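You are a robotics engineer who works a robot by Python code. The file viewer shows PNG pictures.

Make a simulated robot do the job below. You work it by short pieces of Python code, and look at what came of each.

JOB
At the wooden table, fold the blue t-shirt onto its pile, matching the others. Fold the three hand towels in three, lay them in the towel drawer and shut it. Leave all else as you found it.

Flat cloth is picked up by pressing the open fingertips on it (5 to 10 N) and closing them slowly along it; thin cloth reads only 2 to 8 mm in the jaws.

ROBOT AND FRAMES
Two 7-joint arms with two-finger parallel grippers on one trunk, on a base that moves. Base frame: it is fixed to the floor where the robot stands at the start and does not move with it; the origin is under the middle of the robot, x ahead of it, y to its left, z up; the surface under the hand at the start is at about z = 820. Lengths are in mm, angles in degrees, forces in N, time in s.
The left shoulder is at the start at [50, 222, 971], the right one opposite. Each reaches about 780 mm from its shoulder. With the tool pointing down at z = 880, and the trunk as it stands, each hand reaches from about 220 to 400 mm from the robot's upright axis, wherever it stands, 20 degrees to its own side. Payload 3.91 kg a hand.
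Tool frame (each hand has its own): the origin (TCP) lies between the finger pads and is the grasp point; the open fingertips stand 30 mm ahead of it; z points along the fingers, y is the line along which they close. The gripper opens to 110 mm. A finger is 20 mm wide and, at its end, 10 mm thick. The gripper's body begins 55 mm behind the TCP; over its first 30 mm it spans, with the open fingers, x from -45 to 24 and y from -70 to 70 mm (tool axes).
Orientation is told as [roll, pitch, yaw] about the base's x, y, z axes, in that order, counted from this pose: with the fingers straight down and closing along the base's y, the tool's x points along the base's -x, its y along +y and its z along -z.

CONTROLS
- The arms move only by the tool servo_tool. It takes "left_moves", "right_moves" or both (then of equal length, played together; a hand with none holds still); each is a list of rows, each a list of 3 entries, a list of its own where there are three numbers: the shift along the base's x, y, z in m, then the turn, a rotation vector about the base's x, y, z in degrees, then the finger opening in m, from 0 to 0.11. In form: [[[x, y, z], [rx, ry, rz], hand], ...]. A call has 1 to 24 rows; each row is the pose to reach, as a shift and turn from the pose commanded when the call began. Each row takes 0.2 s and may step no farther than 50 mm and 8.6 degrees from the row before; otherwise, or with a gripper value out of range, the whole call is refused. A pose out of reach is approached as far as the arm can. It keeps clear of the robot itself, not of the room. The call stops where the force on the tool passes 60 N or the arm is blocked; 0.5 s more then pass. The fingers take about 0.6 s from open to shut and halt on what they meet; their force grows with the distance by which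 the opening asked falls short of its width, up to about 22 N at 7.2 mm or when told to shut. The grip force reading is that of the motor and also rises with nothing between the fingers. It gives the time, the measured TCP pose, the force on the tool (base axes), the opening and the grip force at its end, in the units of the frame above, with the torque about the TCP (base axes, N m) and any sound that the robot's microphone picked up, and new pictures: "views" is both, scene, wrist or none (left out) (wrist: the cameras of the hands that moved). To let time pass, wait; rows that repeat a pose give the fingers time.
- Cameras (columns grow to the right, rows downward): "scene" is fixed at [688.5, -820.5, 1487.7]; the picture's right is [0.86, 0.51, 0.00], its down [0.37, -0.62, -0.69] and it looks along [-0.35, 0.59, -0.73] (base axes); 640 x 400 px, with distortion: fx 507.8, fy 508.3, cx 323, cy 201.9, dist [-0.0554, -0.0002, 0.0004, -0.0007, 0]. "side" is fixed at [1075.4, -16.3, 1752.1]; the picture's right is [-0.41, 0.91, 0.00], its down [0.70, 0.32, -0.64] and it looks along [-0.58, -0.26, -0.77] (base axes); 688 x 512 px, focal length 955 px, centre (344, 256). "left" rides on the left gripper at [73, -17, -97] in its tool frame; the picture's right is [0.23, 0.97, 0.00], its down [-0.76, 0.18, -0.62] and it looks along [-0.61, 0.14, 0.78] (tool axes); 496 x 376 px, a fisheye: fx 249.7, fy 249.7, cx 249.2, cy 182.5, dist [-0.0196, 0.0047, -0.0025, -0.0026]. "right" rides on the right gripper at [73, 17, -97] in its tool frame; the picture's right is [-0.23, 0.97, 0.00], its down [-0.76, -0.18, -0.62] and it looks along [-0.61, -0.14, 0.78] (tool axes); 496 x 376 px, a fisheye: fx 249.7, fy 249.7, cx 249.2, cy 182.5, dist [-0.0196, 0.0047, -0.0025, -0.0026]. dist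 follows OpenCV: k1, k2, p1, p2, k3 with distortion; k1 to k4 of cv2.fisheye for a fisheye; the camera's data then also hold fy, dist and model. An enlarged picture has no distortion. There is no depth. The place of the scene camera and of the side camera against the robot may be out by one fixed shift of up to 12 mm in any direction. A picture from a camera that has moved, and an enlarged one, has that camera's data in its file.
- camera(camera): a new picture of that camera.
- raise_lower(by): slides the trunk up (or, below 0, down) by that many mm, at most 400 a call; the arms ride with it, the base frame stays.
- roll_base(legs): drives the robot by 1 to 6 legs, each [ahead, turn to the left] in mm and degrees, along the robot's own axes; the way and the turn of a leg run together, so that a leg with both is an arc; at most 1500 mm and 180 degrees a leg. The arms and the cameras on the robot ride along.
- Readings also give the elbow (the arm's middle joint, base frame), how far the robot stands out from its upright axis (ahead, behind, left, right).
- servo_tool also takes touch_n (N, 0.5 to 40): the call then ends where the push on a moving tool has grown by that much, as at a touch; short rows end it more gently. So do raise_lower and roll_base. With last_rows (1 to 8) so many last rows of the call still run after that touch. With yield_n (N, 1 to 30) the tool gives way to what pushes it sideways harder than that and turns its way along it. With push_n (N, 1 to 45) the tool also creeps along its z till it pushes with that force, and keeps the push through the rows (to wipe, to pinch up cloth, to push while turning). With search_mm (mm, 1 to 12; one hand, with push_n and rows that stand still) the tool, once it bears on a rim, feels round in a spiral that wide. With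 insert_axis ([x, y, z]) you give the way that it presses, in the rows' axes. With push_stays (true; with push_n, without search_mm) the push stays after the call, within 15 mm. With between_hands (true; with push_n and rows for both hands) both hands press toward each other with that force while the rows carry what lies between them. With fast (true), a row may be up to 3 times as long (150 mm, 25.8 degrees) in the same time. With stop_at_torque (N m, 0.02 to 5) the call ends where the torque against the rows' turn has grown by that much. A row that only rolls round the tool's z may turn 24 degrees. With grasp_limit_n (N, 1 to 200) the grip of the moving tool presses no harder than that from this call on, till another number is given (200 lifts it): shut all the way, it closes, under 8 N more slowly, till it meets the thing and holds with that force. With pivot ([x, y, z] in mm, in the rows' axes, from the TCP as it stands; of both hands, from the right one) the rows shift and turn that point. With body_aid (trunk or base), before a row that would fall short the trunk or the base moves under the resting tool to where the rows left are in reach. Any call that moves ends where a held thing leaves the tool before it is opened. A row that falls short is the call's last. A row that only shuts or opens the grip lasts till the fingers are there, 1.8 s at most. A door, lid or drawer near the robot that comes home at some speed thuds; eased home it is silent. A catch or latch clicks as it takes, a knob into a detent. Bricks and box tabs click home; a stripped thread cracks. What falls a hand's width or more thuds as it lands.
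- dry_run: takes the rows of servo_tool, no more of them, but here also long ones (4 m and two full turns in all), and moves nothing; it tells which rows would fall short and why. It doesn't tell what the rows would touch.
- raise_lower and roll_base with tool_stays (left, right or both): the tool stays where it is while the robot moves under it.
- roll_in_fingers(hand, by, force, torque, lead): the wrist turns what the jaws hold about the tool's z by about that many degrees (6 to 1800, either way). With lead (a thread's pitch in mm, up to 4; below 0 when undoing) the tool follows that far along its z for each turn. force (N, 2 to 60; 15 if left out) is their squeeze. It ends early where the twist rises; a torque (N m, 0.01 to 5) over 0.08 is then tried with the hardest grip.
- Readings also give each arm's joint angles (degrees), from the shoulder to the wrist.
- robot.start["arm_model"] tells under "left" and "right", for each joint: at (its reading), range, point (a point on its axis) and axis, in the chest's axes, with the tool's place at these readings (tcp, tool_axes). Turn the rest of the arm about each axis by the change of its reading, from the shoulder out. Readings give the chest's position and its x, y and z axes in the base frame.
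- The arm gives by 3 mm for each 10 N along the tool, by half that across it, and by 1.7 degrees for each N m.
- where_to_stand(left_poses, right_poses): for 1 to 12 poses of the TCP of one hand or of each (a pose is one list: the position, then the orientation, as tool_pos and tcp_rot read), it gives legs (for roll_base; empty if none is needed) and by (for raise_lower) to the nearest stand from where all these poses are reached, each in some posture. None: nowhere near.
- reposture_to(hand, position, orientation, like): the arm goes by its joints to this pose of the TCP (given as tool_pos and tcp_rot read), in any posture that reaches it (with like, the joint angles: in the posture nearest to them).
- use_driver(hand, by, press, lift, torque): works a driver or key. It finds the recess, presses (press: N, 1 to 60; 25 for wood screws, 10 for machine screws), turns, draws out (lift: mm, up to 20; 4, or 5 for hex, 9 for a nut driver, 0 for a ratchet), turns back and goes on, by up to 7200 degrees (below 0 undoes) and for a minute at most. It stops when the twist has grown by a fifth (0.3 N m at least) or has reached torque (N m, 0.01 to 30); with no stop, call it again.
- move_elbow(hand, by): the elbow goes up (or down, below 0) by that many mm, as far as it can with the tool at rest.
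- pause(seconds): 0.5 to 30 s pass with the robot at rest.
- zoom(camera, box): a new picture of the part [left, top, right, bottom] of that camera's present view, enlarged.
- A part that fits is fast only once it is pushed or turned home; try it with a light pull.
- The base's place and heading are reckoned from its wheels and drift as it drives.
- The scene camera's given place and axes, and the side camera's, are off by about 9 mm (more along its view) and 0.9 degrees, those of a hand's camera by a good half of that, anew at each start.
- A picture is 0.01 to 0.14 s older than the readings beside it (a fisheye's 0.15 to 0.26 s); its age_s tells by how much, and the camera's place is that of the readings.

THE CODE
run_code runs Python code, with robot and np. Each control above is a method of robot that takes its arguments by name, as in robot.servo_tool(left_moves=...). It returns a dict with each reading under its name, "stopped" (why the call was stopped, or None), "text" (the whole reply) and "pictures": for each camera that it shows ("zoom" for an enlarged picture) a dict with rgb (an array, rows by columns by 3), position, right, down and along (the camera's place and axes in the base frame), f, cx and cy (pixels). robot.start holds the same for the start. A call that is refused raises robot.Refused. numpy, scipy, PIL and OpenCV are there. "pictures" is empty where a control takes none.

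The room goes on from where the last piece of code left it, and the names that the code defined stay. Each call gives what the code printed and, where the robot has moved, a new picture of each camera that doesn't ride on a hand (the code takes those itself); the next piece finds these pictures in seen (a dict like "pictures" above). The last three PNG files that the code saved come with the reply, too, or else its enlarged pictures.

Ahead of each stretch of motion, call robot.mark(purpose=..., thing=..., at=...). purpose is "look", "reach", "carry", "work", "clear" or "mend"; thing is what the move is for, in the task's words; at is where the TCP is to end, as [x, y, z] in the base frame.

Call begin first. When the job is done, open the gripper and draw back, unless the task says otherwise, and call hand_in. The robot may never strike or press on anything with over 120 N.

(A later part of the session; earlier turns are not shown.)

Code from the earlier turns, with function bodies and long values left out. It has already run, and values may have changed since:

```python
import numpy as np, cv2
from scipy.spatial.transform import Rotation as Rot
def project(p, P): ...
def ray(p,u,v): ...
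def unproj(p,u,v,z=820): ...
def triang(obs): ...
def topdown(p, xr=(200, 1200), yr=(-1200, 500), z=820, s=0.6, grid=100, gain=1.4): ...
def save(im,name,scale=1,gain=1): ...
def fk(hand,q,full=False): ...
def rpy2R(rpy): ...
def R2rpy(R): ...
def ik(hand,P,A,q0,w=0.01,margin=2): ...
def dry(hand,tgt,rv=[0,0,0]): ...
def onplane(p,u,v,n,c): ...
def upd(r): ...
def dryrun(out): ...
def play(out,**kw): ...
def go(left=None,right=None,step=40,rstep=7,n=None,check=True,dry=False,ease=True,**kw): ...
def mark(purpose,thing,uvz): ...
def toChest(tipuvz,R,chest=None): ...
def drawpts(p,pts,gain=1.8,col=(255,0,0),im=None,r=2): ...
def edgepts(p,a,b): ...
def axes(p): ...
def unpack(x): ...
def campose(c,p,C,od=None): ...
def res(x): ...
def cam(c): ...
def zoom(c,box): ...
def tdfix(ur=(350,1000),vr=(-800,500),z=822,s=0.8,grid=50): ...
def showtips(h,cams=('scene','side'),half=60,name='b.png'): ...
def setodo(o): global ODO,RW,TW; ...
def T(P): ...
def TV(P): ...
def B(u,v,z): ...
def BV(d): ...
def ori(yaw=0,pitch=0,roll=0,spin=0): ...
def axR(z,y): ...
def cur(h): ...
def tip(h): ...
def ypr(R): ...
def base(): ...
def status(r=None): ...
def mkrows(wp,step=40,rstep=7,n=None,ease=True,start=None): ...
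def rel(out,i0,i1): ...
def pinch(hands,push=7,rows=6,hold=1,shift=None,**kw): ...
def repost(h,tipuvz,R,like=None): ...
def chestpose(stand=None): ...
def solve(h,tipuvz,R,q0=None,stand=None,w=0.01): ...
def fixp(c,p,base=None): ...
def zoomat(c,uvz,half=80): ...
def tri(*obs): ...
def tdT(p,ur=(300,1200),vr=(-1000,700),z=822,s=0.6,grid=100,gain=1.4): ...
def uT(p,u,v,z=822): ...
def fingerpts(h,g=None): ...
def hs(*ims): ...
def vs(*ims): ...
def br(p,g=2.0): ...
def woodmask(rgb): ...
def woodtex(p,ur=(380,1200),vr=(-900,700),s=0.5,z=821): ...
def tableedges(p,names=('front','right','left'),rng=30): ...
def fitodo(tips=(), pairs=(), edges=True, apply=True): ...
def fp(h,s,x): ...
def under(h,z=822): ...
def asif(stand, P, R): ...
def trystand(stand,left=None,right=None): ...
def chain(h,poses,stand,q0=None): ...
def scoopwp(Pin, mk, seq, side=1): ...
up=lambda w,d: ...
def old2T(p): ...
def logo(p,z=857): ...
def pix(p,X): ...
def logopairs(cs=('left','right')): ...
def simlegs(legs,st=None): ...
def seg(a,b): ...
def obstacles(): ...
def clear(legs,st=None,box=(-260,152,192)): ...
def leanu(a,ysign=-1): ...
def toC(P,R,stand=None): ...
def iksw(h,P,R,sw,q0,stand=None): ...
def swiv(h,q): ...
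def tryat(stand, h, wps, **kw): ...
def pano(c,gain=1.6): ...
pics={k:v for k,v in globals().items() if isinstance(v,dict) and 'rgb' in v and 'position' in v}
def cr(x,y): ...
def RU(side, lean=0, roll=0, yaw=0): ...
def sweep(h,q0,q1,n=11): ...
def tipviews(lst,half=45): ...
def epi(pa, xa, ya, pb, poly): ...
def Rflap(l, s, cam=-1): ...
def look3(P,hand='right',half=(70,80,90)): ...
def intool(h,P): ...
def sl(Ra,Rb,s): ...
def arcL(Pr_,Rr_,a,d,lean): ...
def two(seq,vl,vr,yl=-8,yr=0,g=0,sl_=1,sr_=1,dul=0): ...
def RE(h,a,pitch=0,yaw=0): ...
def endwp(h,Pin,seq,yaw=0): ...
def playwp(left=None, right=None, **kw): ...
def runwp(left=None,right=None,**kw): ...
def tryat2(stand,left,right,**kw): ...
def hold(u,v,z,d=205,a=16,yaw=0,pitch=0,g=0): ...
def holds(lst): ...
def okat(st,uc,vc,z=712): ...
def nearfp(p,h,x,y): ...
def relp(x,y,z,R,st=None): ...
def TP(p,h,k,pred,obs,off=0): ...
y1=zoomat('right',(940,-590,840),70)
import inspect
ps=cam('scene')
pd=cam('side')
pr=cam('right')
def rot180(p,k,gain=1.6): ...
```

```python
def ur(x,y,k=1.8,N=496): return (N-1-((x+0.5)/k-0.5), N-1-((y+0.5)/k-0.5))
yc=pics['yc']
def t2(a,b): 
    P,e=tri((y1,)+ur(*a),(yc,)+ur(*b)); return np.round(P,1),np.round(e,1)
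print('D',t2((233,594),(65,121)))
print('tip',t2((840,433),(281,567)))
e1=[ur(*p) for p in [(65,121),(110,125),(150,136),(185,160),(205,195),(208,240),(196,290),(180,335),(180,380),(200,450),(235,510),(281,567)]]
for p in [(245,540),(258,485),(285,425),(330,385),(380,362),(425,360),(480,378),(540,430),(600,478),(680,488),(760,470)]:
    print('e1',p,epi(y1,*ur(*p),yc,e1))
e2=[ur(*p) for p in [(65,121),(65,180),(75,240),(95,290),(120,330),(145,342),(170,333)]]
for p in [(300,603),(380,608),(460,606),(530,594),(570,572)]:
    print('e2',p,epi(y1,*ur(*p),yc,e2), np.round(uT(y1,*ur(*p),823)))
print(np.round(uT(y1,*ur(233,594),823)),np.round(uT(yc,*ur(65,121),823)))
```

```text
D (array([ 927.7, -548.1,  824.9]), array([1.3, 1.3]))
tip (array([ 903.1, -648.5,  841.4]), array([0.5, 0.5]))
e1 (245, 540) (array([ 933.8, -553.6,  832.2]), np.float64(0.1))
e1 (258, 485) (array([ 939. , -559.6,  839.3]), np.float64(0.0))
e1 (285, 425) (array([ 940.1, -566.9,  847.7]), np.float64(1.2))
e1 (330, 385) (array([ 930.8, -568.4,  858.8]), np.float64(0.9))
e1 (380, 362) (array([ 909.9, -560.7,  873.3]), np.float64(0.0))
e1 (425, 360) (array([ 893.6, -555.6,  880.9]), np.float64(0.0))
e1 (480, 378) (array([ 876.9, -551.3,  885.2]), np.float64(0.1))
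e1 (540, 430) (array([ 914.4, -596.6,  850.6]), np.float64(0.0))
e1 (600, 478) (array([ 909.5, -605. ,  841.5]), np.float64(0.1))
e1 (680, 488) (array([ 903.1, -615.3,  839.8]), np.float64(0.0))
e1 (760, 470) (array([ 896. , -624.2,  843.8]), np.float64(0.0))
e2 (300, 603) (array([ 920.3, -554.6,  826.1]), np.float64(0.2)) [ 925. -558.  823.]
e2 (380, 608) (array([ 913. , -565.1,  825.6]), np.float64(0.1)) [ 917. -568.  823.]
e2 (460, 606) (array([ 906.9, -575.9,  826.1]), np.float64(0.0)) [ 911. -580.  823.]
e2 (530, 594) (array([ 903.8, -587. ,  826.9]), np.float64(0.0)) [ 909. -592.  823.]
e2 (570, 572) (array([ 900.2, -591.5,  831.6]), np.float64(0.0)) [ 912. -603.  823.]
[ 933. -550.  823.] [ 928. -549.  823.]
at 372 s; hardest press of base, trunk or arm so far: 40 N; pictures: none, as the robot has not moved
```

```python
print(solve('right',tip('right'),cur('right')[1] if isinstance(cur('right'),tuple) else None))
am=robot.start['arm_model']['right']; 
try: print([j['range'] for j in am['joints']])
except Exception as e: print(am)
def zdir(az,el):
    az,el=np.radians([az,el]); return np.array([np.cos(el)*np.cos(az),np.cos(el)*np.sin(az),-np.sin(el)])
def Rz_(az,el,tilt):
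    # fingers along (az,el); camera up, tilted to the right by tilt
    z=zdir(az,el); up=np.array([0,0,1.]); up=up-z*(up@z); up/=np.linalg.norm(up); rt=np.cross(z,up)
    x=np.cos(np.radians(tilt))*up+np.sin(np.radians(tilt))*rt
    return np.c_[x,np.cross(z,x),z]
for az in (-30,-45,-60):
  for el in (40,50,60):
    for tilt in (20,45):
        print(az,el,tilt,solve('right',(945,-572,832),Rz_(az,el,tilt)))
```

```text
(array([106.9,  76.6, -85.5, 120.3,  81.6, -85.8,  48.2]), np.float64(0.0), np.float64(0.0), array([ 407.1, -519.3, 1080.6]))
{'at': [-3.37, 121.6, 21.44, 101.53, 124.65, -98.41, 21.1], 'range': [[-66.0, 170.0], [-23.0, 147.0], [-147.0, 147.0], [2.0, 144.0], [-164.0, 164.0], [-115.0, 115.0], [-172.0, 172.0]], 'point': [[50.0, -157.8, 0.0], [50.0, -222.2, 0.0], [52.8, -298.3, 46.7], [78.1, -471.9, 160.8], [167.5, -454.8, 185.5], [348.1, -384.7, 214.2], [348.1, -384.8, 159.2]], 'axis': [[0.0, -1.0, 0.0], [-0.9983, 0.0, 0.0588], [0.0308, -0.8517, 0.5231], [-0.3183, 0.4877, 0.8129], [0.9222, 0.358, 0.1463], [0.3616, -0.9323, 0.0016], [0.0006, -0.0015, -1.0]], 'slides': [False, False, False, False, False, False, False], 'tcp': [348.2, -385.0, 24.2], 'tool_axes': [[-1.0, -0.0017, -0.0006], [-0.0017, 1.0, -0.0015], [0.0006, -0.0015, -1.0]]}
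-30 40 20 (array([  92.9,   51.2, -116.4,   51.8,   66.2,  -32.5, -105.7]), np.float64(0.0), np.float64(0.0), array([ 523.9, -455.6, 1054.7]))
-30 40 45 (array([  91.5,   51.6, -113.3,   51.8,   64.8,  -33.4,  -81.4]), np.float64(0.0), np.float64(0.0), array([ 522.7, -456.7, 1050.8]))
-30 50 20 (array([  86.6,   46. ,  -97.4,   37. ,   78. ,  -45.5, -130.8]), np.float64(0.0), np.float64(0.0), array([ 544. , -435. , 1037.6]))
-30 50 45 (array([  86.3,   46. ,  -96.6,   37. ,   77.5,  -45.7, -105.8]), np.float64(0.0), np.float64(0.0), array([ 543.9, -435.1, 1036.8]))
-30 60 20 (array([  87.7,   31.8, -106.5,    7.9,  103.8,  -55. , -153.3]), np.float64(8.4), np.float64(0.8), array([ 586.3, -375.5, 1037.3]))
-30 60 45 (array([  86.7,   32. ,  -92.8,    7.9,   90.7,  -55.9, -128.1]), np.float64(8.4), np.float64(0.8), array([ 586.3, -375.5, 1037.3]))
-45 40 20 (array([  92.6,   44.1, -118.1,   46.9,   60. ,  -44. ,  -87.5]), np.float64(0.0), np.float64(0.0), array([ 549.6, -429.3, 1054. ]))
-45 40 45 (array([  91.5,   44.5, -115.3,   46.9,   58.4,  -44.8,  -63.2]), np.float64(0.0), np.float64(0.0), array([ 548.5, -430.6, 1050.6]))
-45 50 20 (array([  87.9,   39.2, -102.8,   30.9,   72.3,  -51. , -111.7]), np.float64(0.0), np.float64(0.0), array([ 566.4, -407.7, 1040. ]))
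-45 50 45 (array([  87.6,   39.2, -101.9,   30.9,   71.6,  -51.2,  -86.8]), np.float64(0.0), np.float64(0.0), array([ 566.2, -407.8, 1039.2]))
-45 60 20 (array([  87.4,   29.2, -101.3,    7.8,   88.7,  -57.5, -132.5]), np.float64(12.4), np.float64(1.3), array([ 592.6, -363. , 1037.1]))
-45 60 45 (array([  86.7,   29.3,  -91.9,    7.8,   79.6,  -58.1, -107.6]), np.float64(12.4), np.float64(1.3), array([ 592.6, -363. , 1037.1]))
-60 40 20 (array([  88. ,   33.2, -114.2,   30.5,   60.9,  -54.3,  -82.3]), np.float64(0.0), np.float64(0.0), array([ 582.3, -382.4, 1036.2]))
-60 40 45 (array([  87.6,   33.3, -112.7,   30.5,   59.7,  -54.6,  -57.5]), np.float64(0.0), np.float64(0.0), array([ 582. , -382.9, 1034.9]))
-60 50 20 (array([  84.9,   25. ,  -95.6,    7.9,   65.8,  -56.3, -106.4]), np.float64(4.9), np.float64(0.5), array([ 600.6, -342.9, 1026.5]))
-60 50 45 (array([ 83.5,  25. , -77.1,   7.9,  48.3, -57.4, -82.3]), np.float64(4.9), np.float64(0.5), array([ 600.6, -342.9, 1026.4]))
-60 60 20 (array([  87.1,   26.9,  -97.3,    7.8,   76.8,  -61.8, -113.7]), np.float64(22.5), np.float64(2.4), array([ 597.6, -352.1, 1036.8]))
-60 60 45 (array([ 86.2,  27. , -84.9,   7.8,  65. , -62.6, -89. ]), np.float64(22.5), np.float64(2.4), array([ 597.6, -352.1, 1036.8]))
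at 372 s; hardest press of base, trunk or arm so far: 40 N; pictures: none, as the robot has not moved
```

```python
Rg=Rz_(-35,47,35); Pg=np.array([945,-572,832.])
Pp=Pg-120*Rg[:,2]
print(Pp, np.degrees(Rot.from_matrix(Rg@cur('right')[1].T).magnitude()))
Rm=sl(cur('right')[1],Rg,0.5)
print(Rm.round(2))
go(right=[((800,-440,965),Rm,44),(Pp,Rg,40)],rstep=8.2,dry=True)
```

```text
[ 878.  -525.1  919.8] 121.80140056483417
[[-0.6 -0.7  0.4]
 [-0.8  0.6 -0.2]
 [-0.1 -0.5 -0.9]]
16 rows: every row is in reach
at 372 s; hardest press of base, trunk or arm so far: 40 N; pictures: scene, side
```

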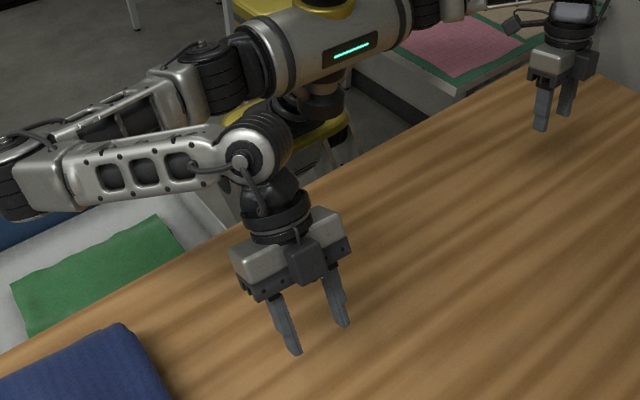

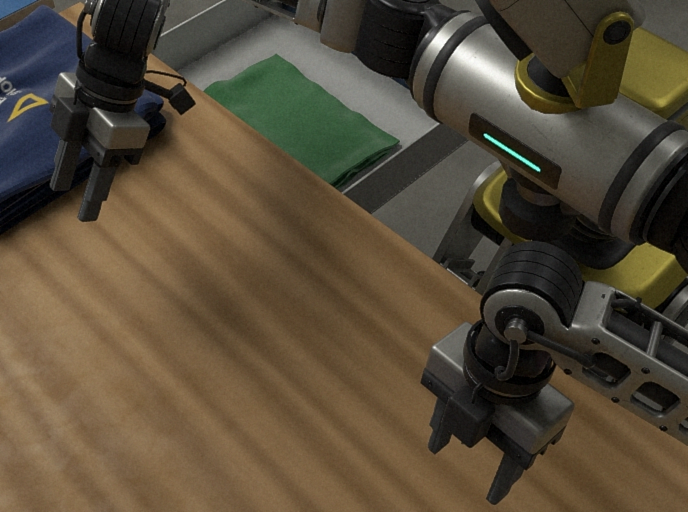

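```python
mark('reach','yellow hand towel',Pg)
go(right=[((800,-440,965),Rm,44),(Pp,Rg,40)],rstep=8.2)
status()
y3=zoomat('right',(925,-575,845),70); p3=cam('right')
save(y3['rgb'],'a.png',1.8,1.6); save(p3['rgb'],'b.png',2,1.5)
print(y3['position'])
```

```text
left tip [665.3 175.1 989.5] ypr [ 0.1 -9.9 -0.1] F [-2.5 -0.6 -1.1] open 56.2 gf 0.0 q [ 107   51  -78  117  102 -103   68] elb [ 520.  428. 1116.]
right tip [ 877.6 -524.8  920. ] ypr [101.5  34.1 -27.9] F [ 0.2 -1.4  1.6] open 41.3 gf 0.1 q [100  64 -99  79  59 -65 -88] elb [ 472. -492. 1076.]
t 375.6 base [276.7 -10.7  -0.1] chest z 1052.7
[ 806.6 -542.9 1039.5]
at 376 s; hardest press of base, trunk or arm so far: 40 N; pictures: scene, side, a.png, b.png
```

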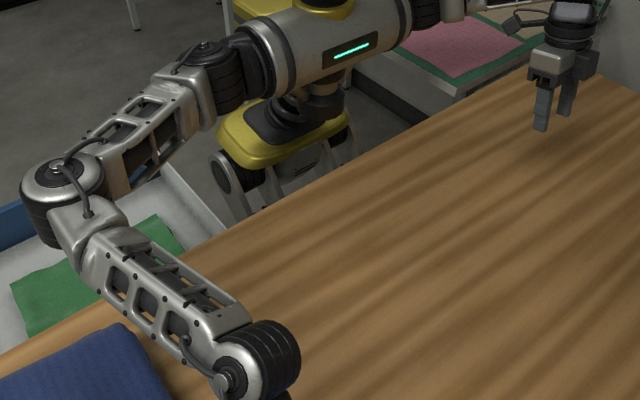

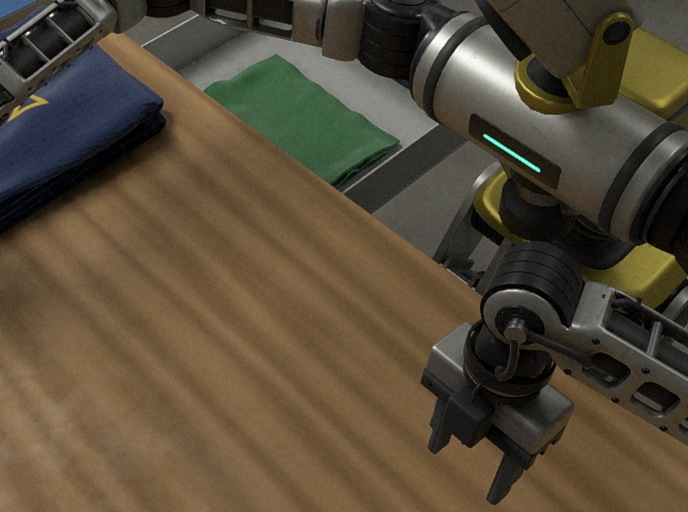

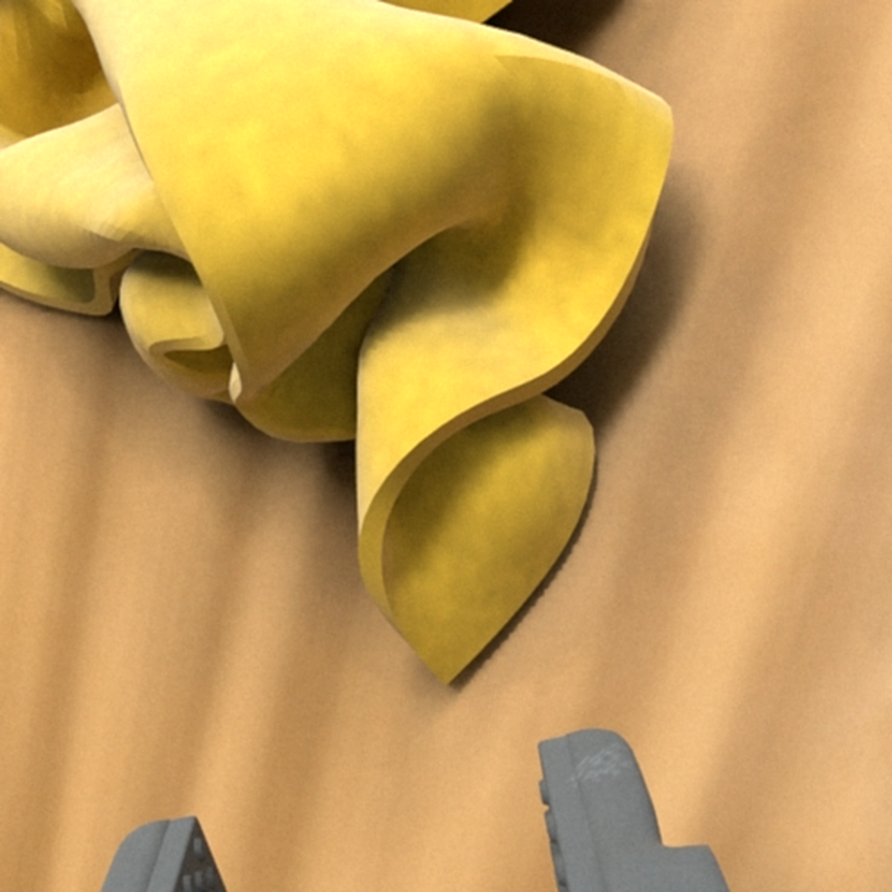

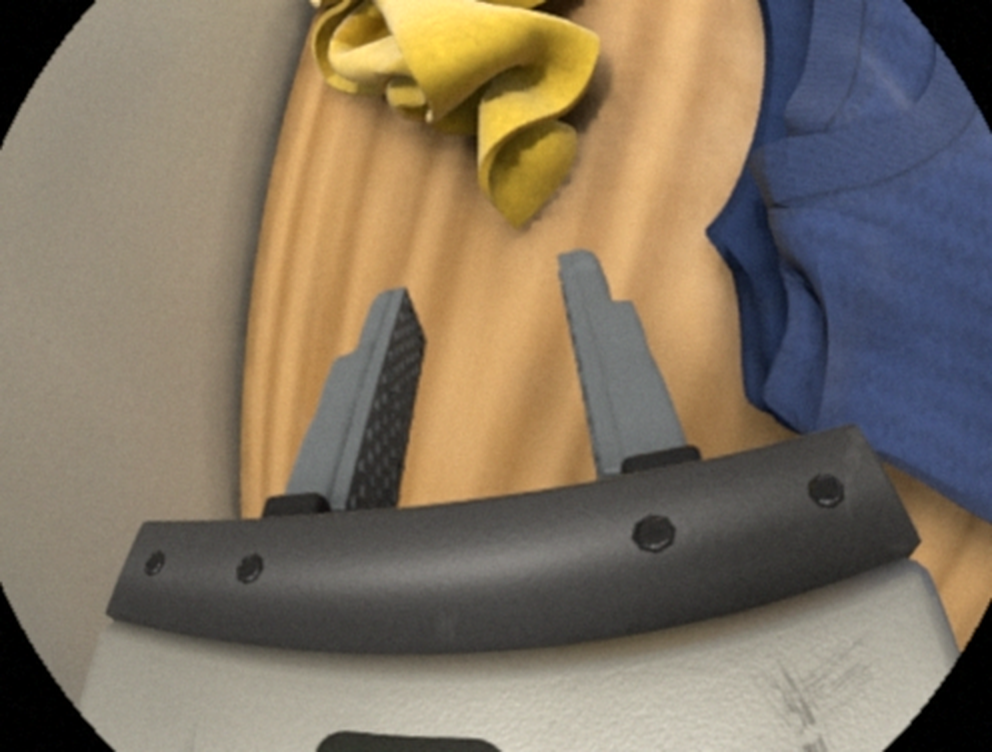

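```python
def dk(x,y,k=1.8): return ((x+0.5)/k-0.5,(y+0.5)/k-0.5)
print('D',tri((y1,)+ur(233,594),(y3,)+dk(448,685)))
print('tip',tri((y1,)+ur(840,433),(y3,)+dk(670,110)))
e1=[dk(*p) for p in [(448,685),(410,645),(385,612),(372,570),(375,520),(400,472),(450,428),(510,398),(560,375),(605,325),(640,255),(662,180),(670,110)]]
E1=[]
for p in [(245,540),(258,485),(285,425),(330,385),(380,362),(425,360),(480,378),(540,430),(600,478),(680,488),(760,470)]:
    P,e=epi(y1,*ur(*p),y3,e1); E1.append(P); print('e1',p,P,e,np.round((P-Pg)@Rg,1))
e2=[dk(*p) for p in [(448,685),(500,630),(550,570),(585,510),(594,450),(583,412),(545,397)]]
E2=[]
for p in [(300,603),(380,608),(460,606),(530,594),(570,572)]:
    P,e=epi(y1,*ur(*p),y3,e2); E2.append(P); print('e2',p,P,e,np.round((P-Pg)@Rg,1))
D=tri((y1,)+ur(233,594),(y3,)+dk(448,685))[0]; print(np.round((D-Pg)@Rg,1)); print(Rg.round(2))
```

```text
D (array([ 926.7, -547.4,  826. ]), array([1.2, 1.2]))
tip (array([ 900.6, -645.8,  843.3]), array([0.4, 0.4]))
e1 (245, 540) [ 938.  -556.5  829.7] 0.0 [-15.   -0.1  -8.3]
e1 (258, 485) [ 936.5 -558.6  840.3] 0.6 [ -7.6  -2.1 -16.1]
e1 (285, 425) [ 926.3 -556.8  856.1] 1.1 [ -1.9  -0.8 -34. ]
e1 (330, 385) [ 913.3 -554.1  869.6] 0.0 [  1.3   3.4 -52.2]
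e1 (380, 362) [ 925.8 -573.2  864.6] 0.1 [ 16.1   3.4 -34.1]
e1 (425, 360) [ 923.7 -580.5  864. ] 0.1 [ 21.3   8.5 -32. ]
e1 (480, 378) [ 919.2 -588.1  860.5] 0.1 [ 24.8  16.8 -29. ]
e1 (540, 430) [ 915.  -597.   850.3] 0.0 [ 25.7  28.  -20.4]
e1 (600, 478) [ 909.7 -604.9  841.6] 0.1 [ 26.4  39.1 -13.9]
e1 (680, 488) [ 903.6 -615.6  839.5] 0.1 [ 33.   49.5 -11.6]
e1 (760, 470) [ 899.7 -628.   841.3] 0.1 [ 43.4  57.3 -10.2]
e2 (300, 603) [ 921.  -555.4  825.4] 0.1 [-21.1  15.  -15.1]
e2 (380, 608) [ 914.4 -566.   824.8] 0.1 [-13.9  25.1 -14.2]
e2 (460, 606) [ 908.6 -577.4  824.8] 0.1 [ -5.5  34.8 -13. ]
e2 (530, 594) [ 905.3 -588.5  825.8] 0.0 [  3.5  41.8 -11.2]
e2 (570, 572) [ 905.2 -596.2  827.9] 0.0 [11.  44.4 -9.8]
[-26.3   6.7 -15.5]
[[ 0.2 -0.8  0.6]
 [-0.8 -0.4 -0.4]
 [ 0.6 -0.4 -0.7]]
at 376 s; hardest press of base, trunk or arm so far: 40 N; pictures: none, as the robot has not moved
```

```python
Pg2=Pg+Rg@np.array([0.5,-1,-7.5]); print(Pg2)
mark('reach','yellow hand towel',Pg2)
go(right=[(Pg2-40*Rg[:,2],Rg,31),(Pg2,Rg,31)],step=25)
status()
y4=zoomat('right',Pg2,90)
save(y4['rgb'],'a.png',1.8,1.6)
```

```text
[ 941.7 -569.   838.2]
left tip [665.3 175.2 989.4] ypr [ 0.1 -9.9 -0.1] F [-1.5 -0.1  0.1] open 56.2 gf 0.1 q [ 107   51  -78  117  102 -103   68] elb [ 520.  428. 1115.]
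right tip [ 941.9 -569.   838.3] ypr [101.3  33.7 -28.2] F [-0.   0.3  3. ] open 30.0 gf 0.1 q [  88   48 -100   45   69  -46 -100] elb [ 536. -443. 1042.]
t 377.9 base [276.7 -10.7  -0.1] chest z 1052.7
at 378 s; hardest press of base, trunk or arm so far: 40 N; pictures: scene, side, a.png
```

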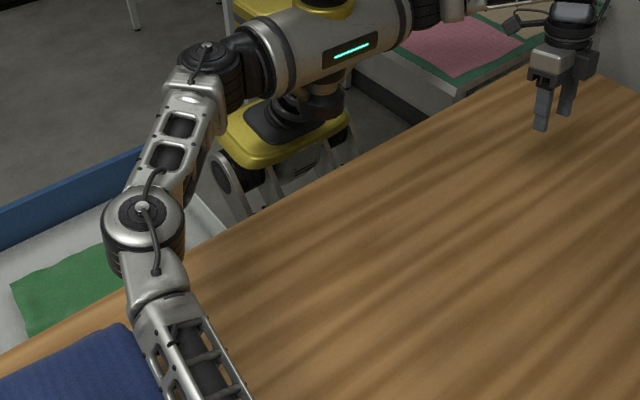

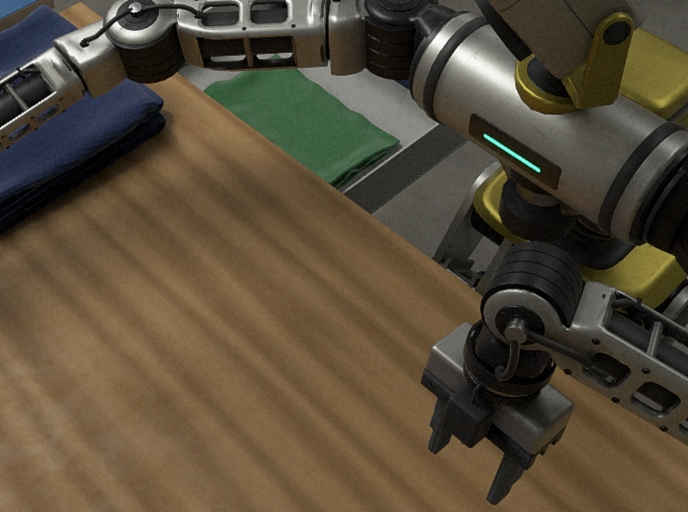

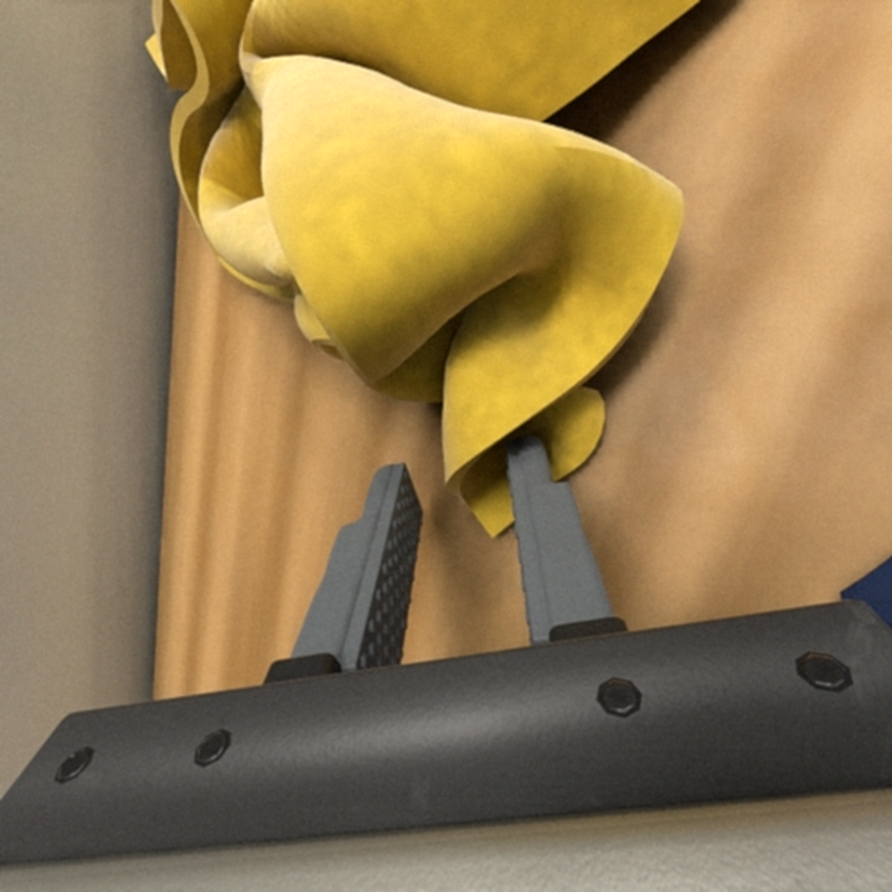

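```python
W=[(Pg2+Rg@np.array([a,0,b]),Rg,g) for a,b,g in [(1.5,2.5,22),(3,5,12),(3.5,7,0),(3.5,7,0),(3.5,7,0)]]
runwp(right=W)
status()
y5=zoomat('right',Pg2,90)
save(y5['rgb'],'a.png',1.8,1.6)
```

```text
left tip [665.4 175.2 989.4] ypr [ 0.1 -9.9 -0.1] F [-1.6  0.1  0.4] open 56.2 gf 0.2 q [ 107   51  -78  117  102 -103   68] elb [ 520.  428. 1116.]
right tip [ 945.3 -574.9  834.3] ypr [101.1  34.1 -28.6] F [1.1 0.6 1.4] open 3.9 gf 3.9 q [  87   47 -100   42   70  -45 -102] elb [ 540. -439. 1038.]
t 379.0 base [276.7 -10.7  -0.1] chest z 1052.7
at 379 s; hardest press of base, trunk or arm so far: 40 N; pictures: scene, side, a.png
```

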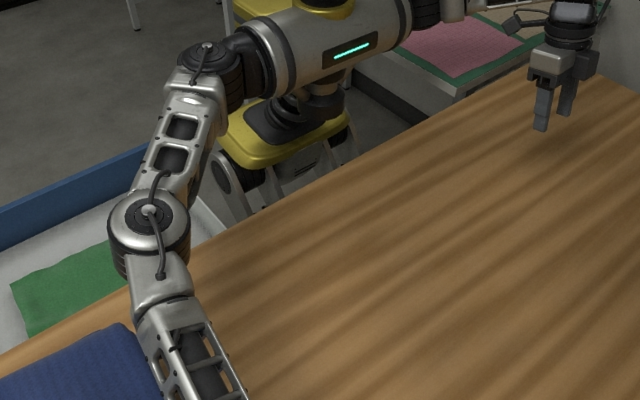

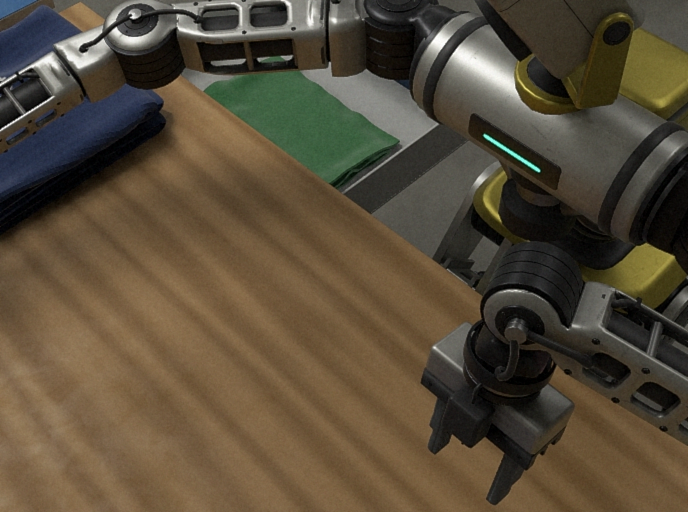

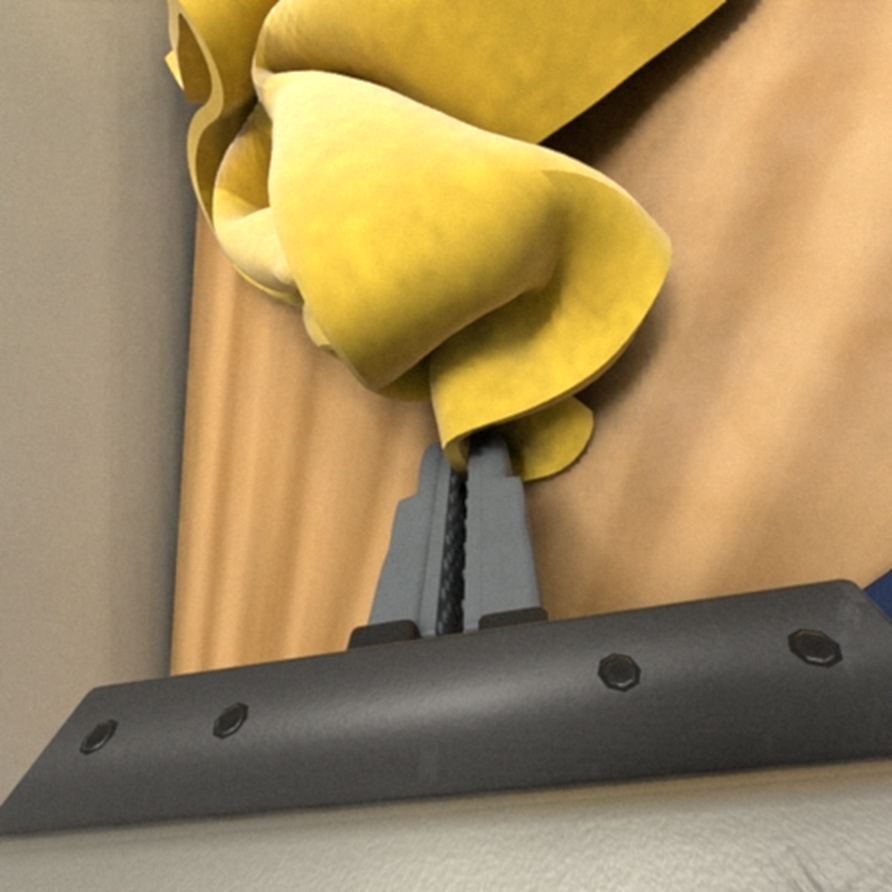

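```python
mark('carry','yellow hand towel',(945,-575,981))
upd(robot.raise_lower(by=147)); status()
y6=cam('right'); save(y6['rgb'],'a.png',2,1.5)
Rh=RU(1,32,-5)
Wh=[((915,-500,1090),sl(Rg,Rh,0.15),0),((870,-330,1230),sl(Rg,Rh,0.55),0),((760,-110,1345),Rh,0)]
go(right=Wh,dry=True)
print(solve('right',*Wh[-1][:2]))
```

```text
left tip [ 665.6  174.9 1135.4] ypr [ 0.1 -9.9 -0.1] F [-0.9  0.4 -1.5] open 56.2 gf 0.0 q [ 107   51  -78  117  102 -103   68] elb [ 520.  428. 1262.]
right tip [ 946.2 -574.9  980.2] ypr [101.1  34.1 -28.5] F [-1.  -1.  -0.4] open 3.9 gf 3.6 q [  87   47 -101   41   70  -44 -102] elb [ 541. -437. 1186.]
t 381.3 base [276.7 -10.7  -0.1] chest z 1199.7
17 rows: every row is in reach
(array([ 136.1,   21.1,  -90. ,   77.8,   99.5, -101.1,  -35.7]), np.float64(0.0), np.float64(0.0), array([ 521.6, -323.2, 1405. ]))
at 382 s; hardest press of base, trunk or arm so far: 40 N; pictures: scene, side, a.png
```

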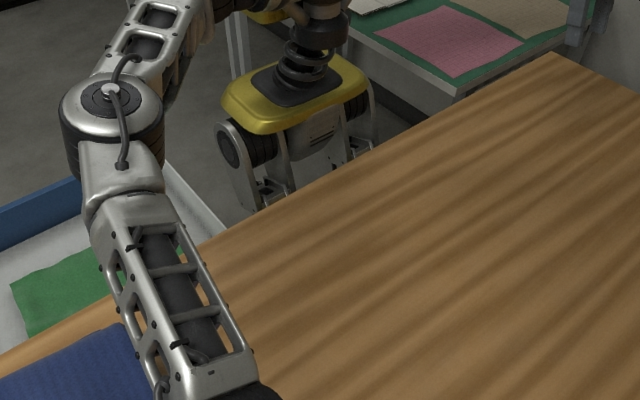

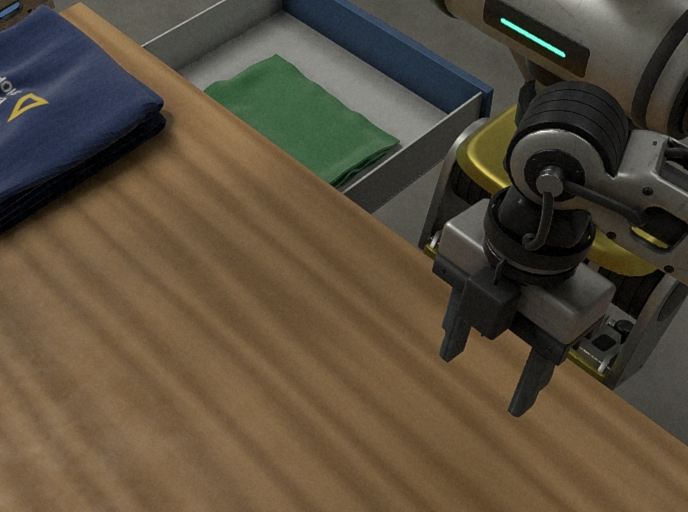

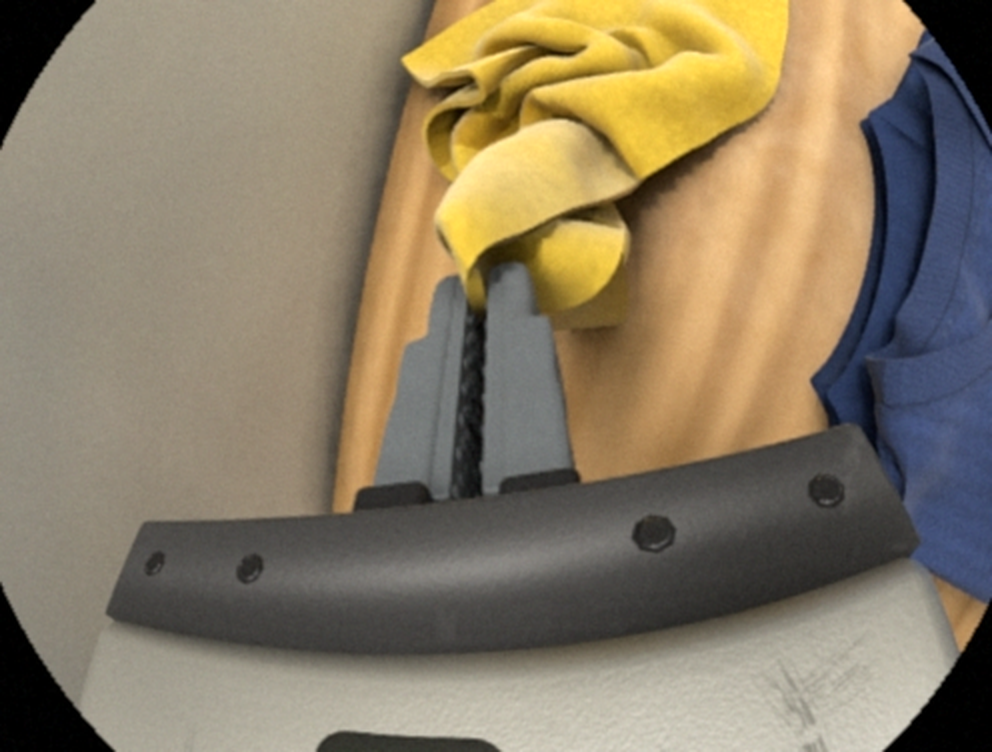

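```python
mark('carry','yellow hand towel',(760,-110,1345))
r=go(right=Wh,step=36,grasp_limit_n=200); status()
ps=cam('scene'); pd=cam('side'); pl=cam('left'); pr=cam('right')
save(np.hstack([pl['rgb'],pr['rgb']]),'a.png',1.6,1.5)
```

```text
left tip [ 665.7  174.7 1136.1] ypr [ 0.1 -9.9 -0.1] F [-0.5 -1.2  0.7] open 56.2 gf 0.0 q [ 107   51  -78  117  102 -103   68] elb [ 520.  428. 1263.]
right tip [ 759.9 -110.  1345.2] ypr [ 89.9   5.  -31.6] F [1.2 0.1 0.3] open 3.9 gf 3.4 q [ 133   21  -85   77   96 -105  -35] elb [ 532. -321. 1395.]
t 386.4 base [276.7 -10.7  -0.1] chest z 1200.2
at 389 s; hardest press of base, trunk or arm so far: 40 N; pictures: scene, side, a.png
```

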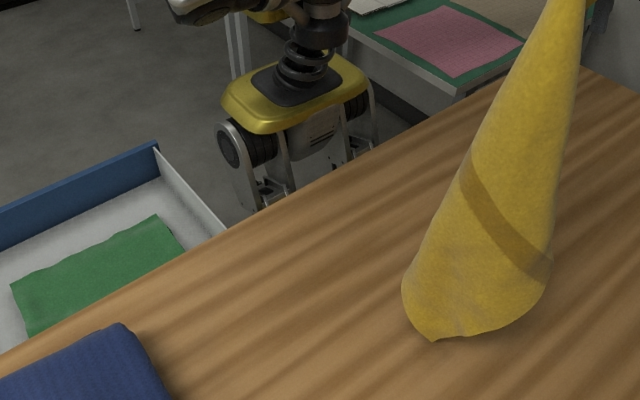

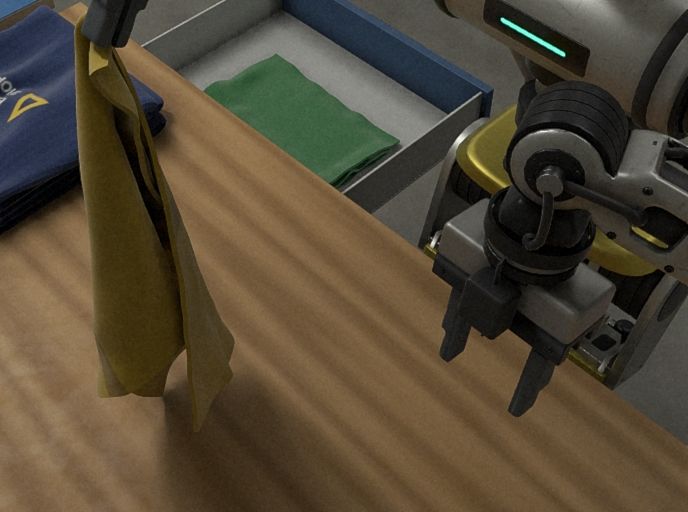

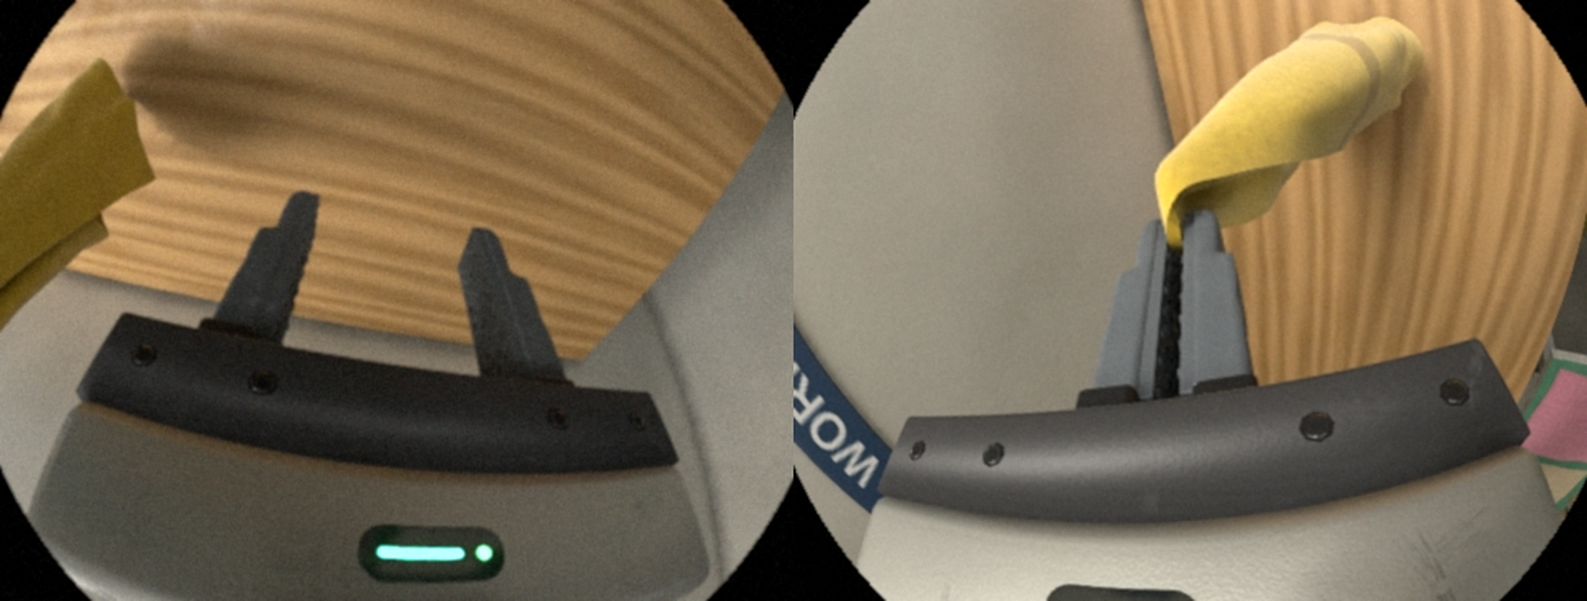

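```python
zd=zoom('side',[0,0,330,460]); zs=zoom('scene',[350,0,640,360])
zl=zoom('left',[0,10,200,230])
save(zd['rgb'],'a.png',2,2.2); save(zs['rgb'],'b.png',2,1.8); save(zl['rgb'],'c.png',2,2.2)
print(zd['rgb'].shape,zs['rgb'].shape,zl['rgb'].shape)
```

```text
(512, 688, 3) (397, 640, 3) (496, 496, 3)
at 394 s; hardest press of base, trunk or arm so far: 40 N; pictures: a.png, b.png, c.png
```

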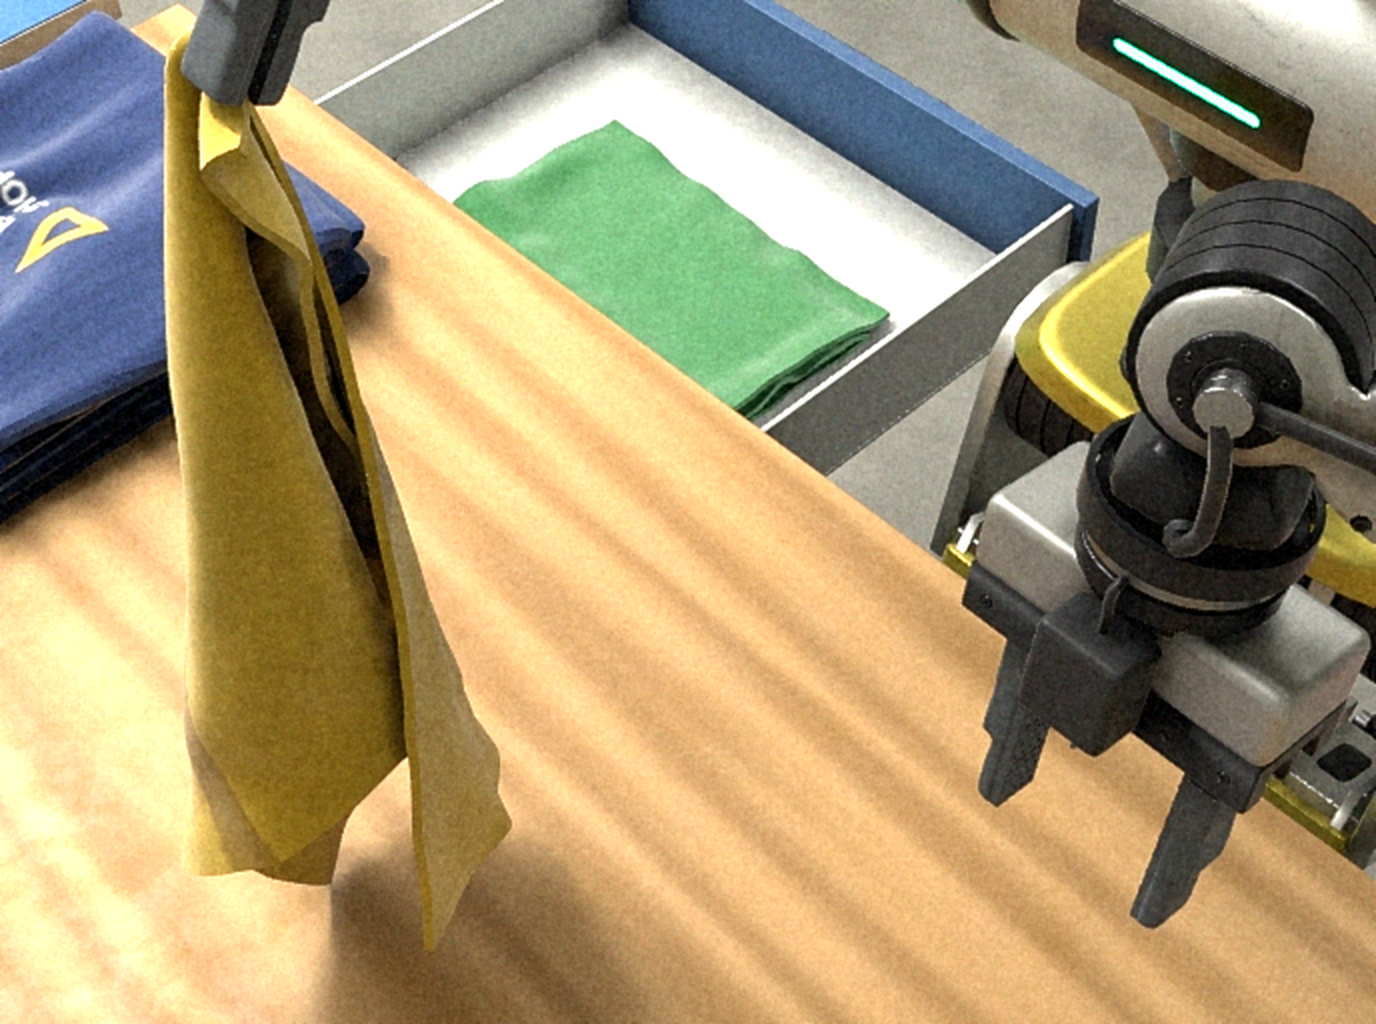

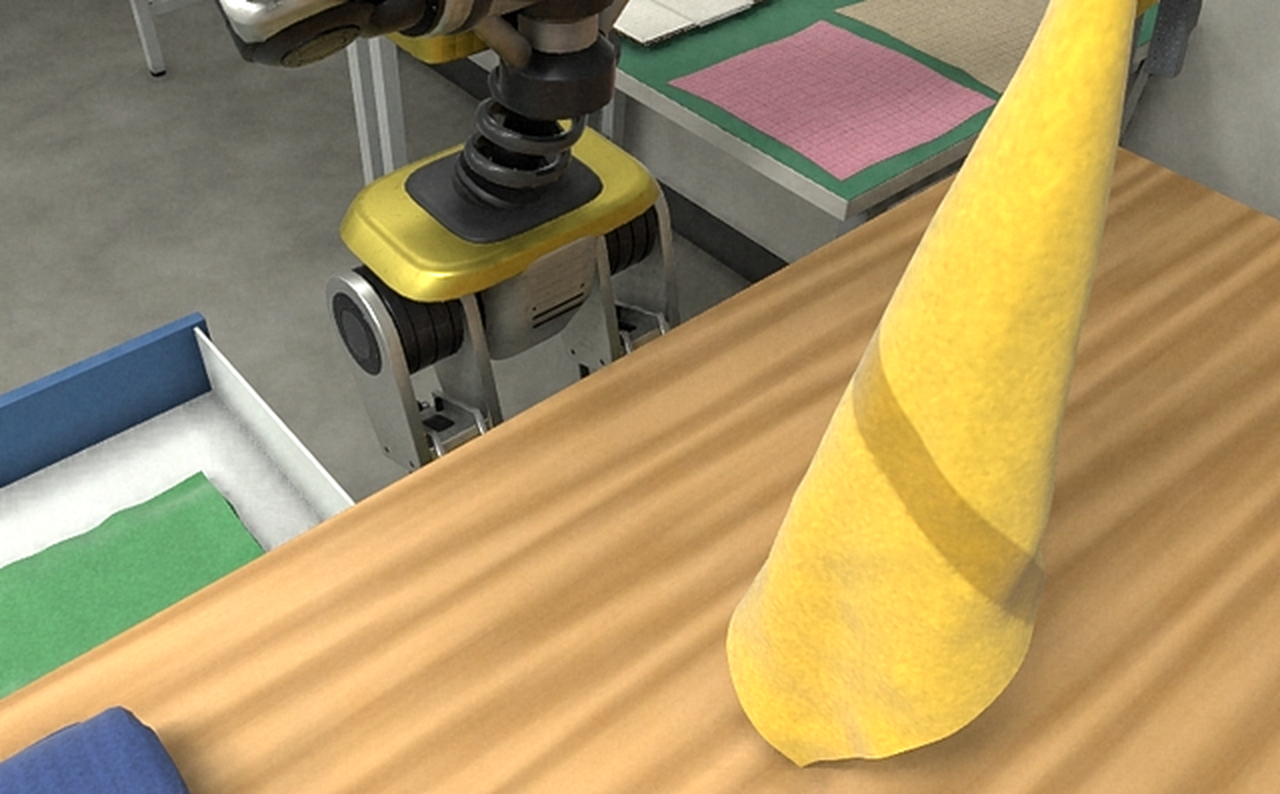

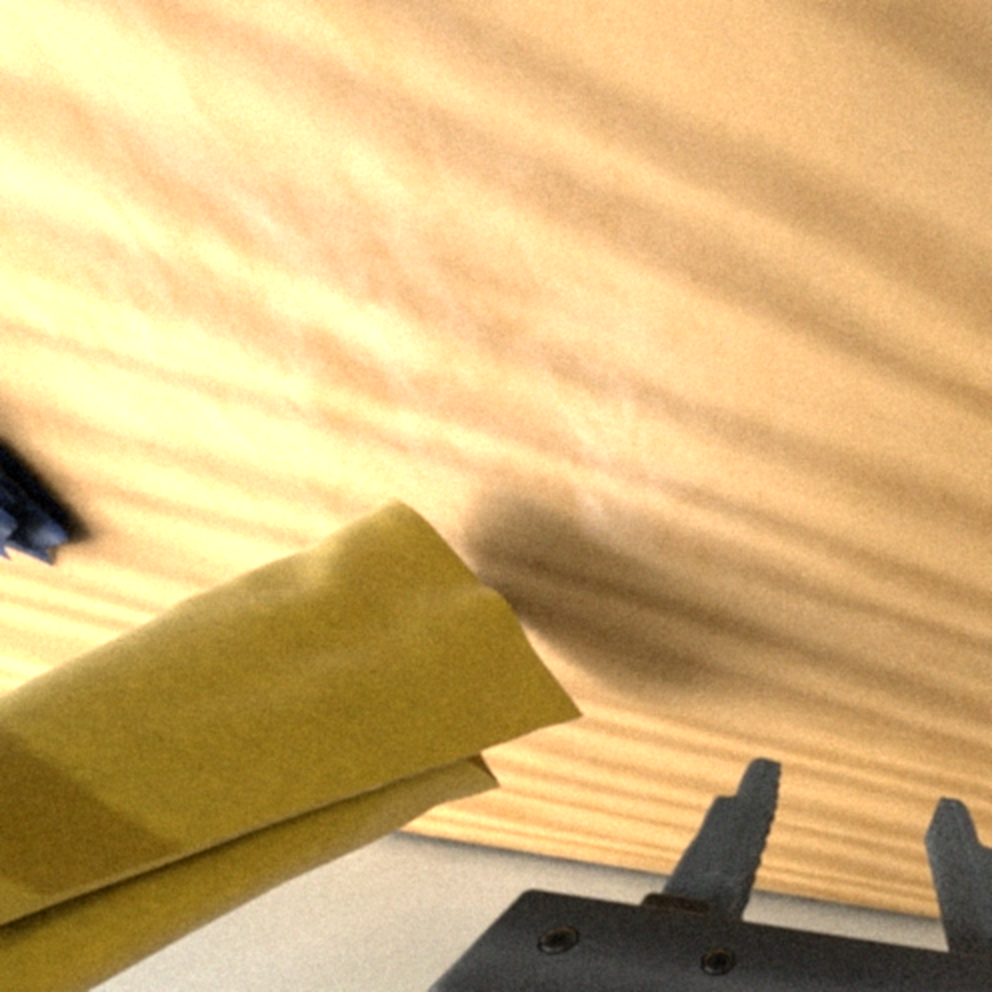

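```python
h2=lambda x,y:((x+0.5)/2-0.5,(y+0.5)/2-0.5)
print('B',tri((zd,)+h2(430,950),(zl,)+h2(581,714)))
print('v2',tri((zd,)+h2(275,862),(zl,)+h2(498,786)))
print('v3',tri((zd,)+h2(332,884),(zl,)+h2(498,786)))
print('v4',tri((zd,)+h2(190,873),(zl,)+h2(498,786)))
print('w',tri((zd,)+h2(511,825),(zl,)+h2(400,503)),tri((zd,)+h2(511,825),(zl,)+h2(500,592)))
e1=[h2(*p) for p in [(250,110),(300,220),(335,350),(365,470),(395,600),(410,720),(420,850),(430,950)]]
for p in [(10,915),(80,885),(160,855),(300,812),(450,760)]:
    print(p,epi(zl,*h2(*p),zd,e1))
for p in [(803,766),(1040,590),(1020,660)]:
    print('sc',p,tri((zs,)+h2(*p),(zd,)+h2(275,862)),tri((zs,)+h2(*p),(zd,)+h2(190,873)),tri((zs,)+h2(*p),(zd,)+h2(190,730)))
za=zoomat('side',(750,-90,1230),75); zb=zoomat('side',(750,-80,960),85); zr=zoomat('right',(750,-110,1200),70)
save(za['rgb'],'a.png',1.7,3); save(zb['rgb'],'b.png',1.7,2.5); save(zr['rgb'],'c.png',1.7,1.5)
```

```text
B (array([795.4, -50.5, 936.4]), array([3.7, 3.7]))
v2 (array([ 832.9,  -91.6, 1002.2]), array([4.1, 4.1]))
v3 (array([ 821.5,  -72. , 1010.3]), array([4.6, 4.6]))
v4 (array([ 857.8, -119.8,  980.4]), array([9.2, 9.2]))
w (array([ 696. , -135.2,  880.2]), array([24., 24.])) (array([720.6, -91.7, 914.1]), array([0.6, 0.6]))
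(10, 915) (array([ 750.2, -101.6, 1182.5]), np.float64(0.5))
(80, 885) (array([ 751.5,  -98.2, 1167.4]), np.float64(0.5))
(160, 855) (array([ 753.6,  -94.3, 1149.5]), np.float64(0.1))
(300, 812) (array([ 760.4,  -82.4, 1111.9]), np.float64(0.5))
(450, 760) (array([ 774.8,  -68.9, 1041.9]), np.float64(0.3))
sc (803, 766) (array([ 789.9, -192. ,  850.3]), array([5.2, 5.2])) (array([ 811.6, -204.6,  872.5]), array([21., 21.])) (array([ 800.9, -230.5,  926.2]), array([2.2, 2.2]))
sc (1040, 590) (array([ 831.6,  -94.9, 1004.5]), array([0.4, 0.4])) (array([ 848.2, -108.6, 1017.3]), array([13.8, 13.8])) (array([ 836.8, -137.2, 1053.3]), array([5.3, 5.3]))
sc (1020, 660) (array([ 834.8, -113.7,  972.9]), array([10.1, 10.1])) (array([ 851.8, -127.1,  986.4]), array([4.2, 4.2])) (array([ 839.9, -155.5, 1027.1]), array([14.9, 14.9]))
at 394 s; hardest press of base, trunk or arm so far: 40 N; pictures: a.png, b.png, c.png
```

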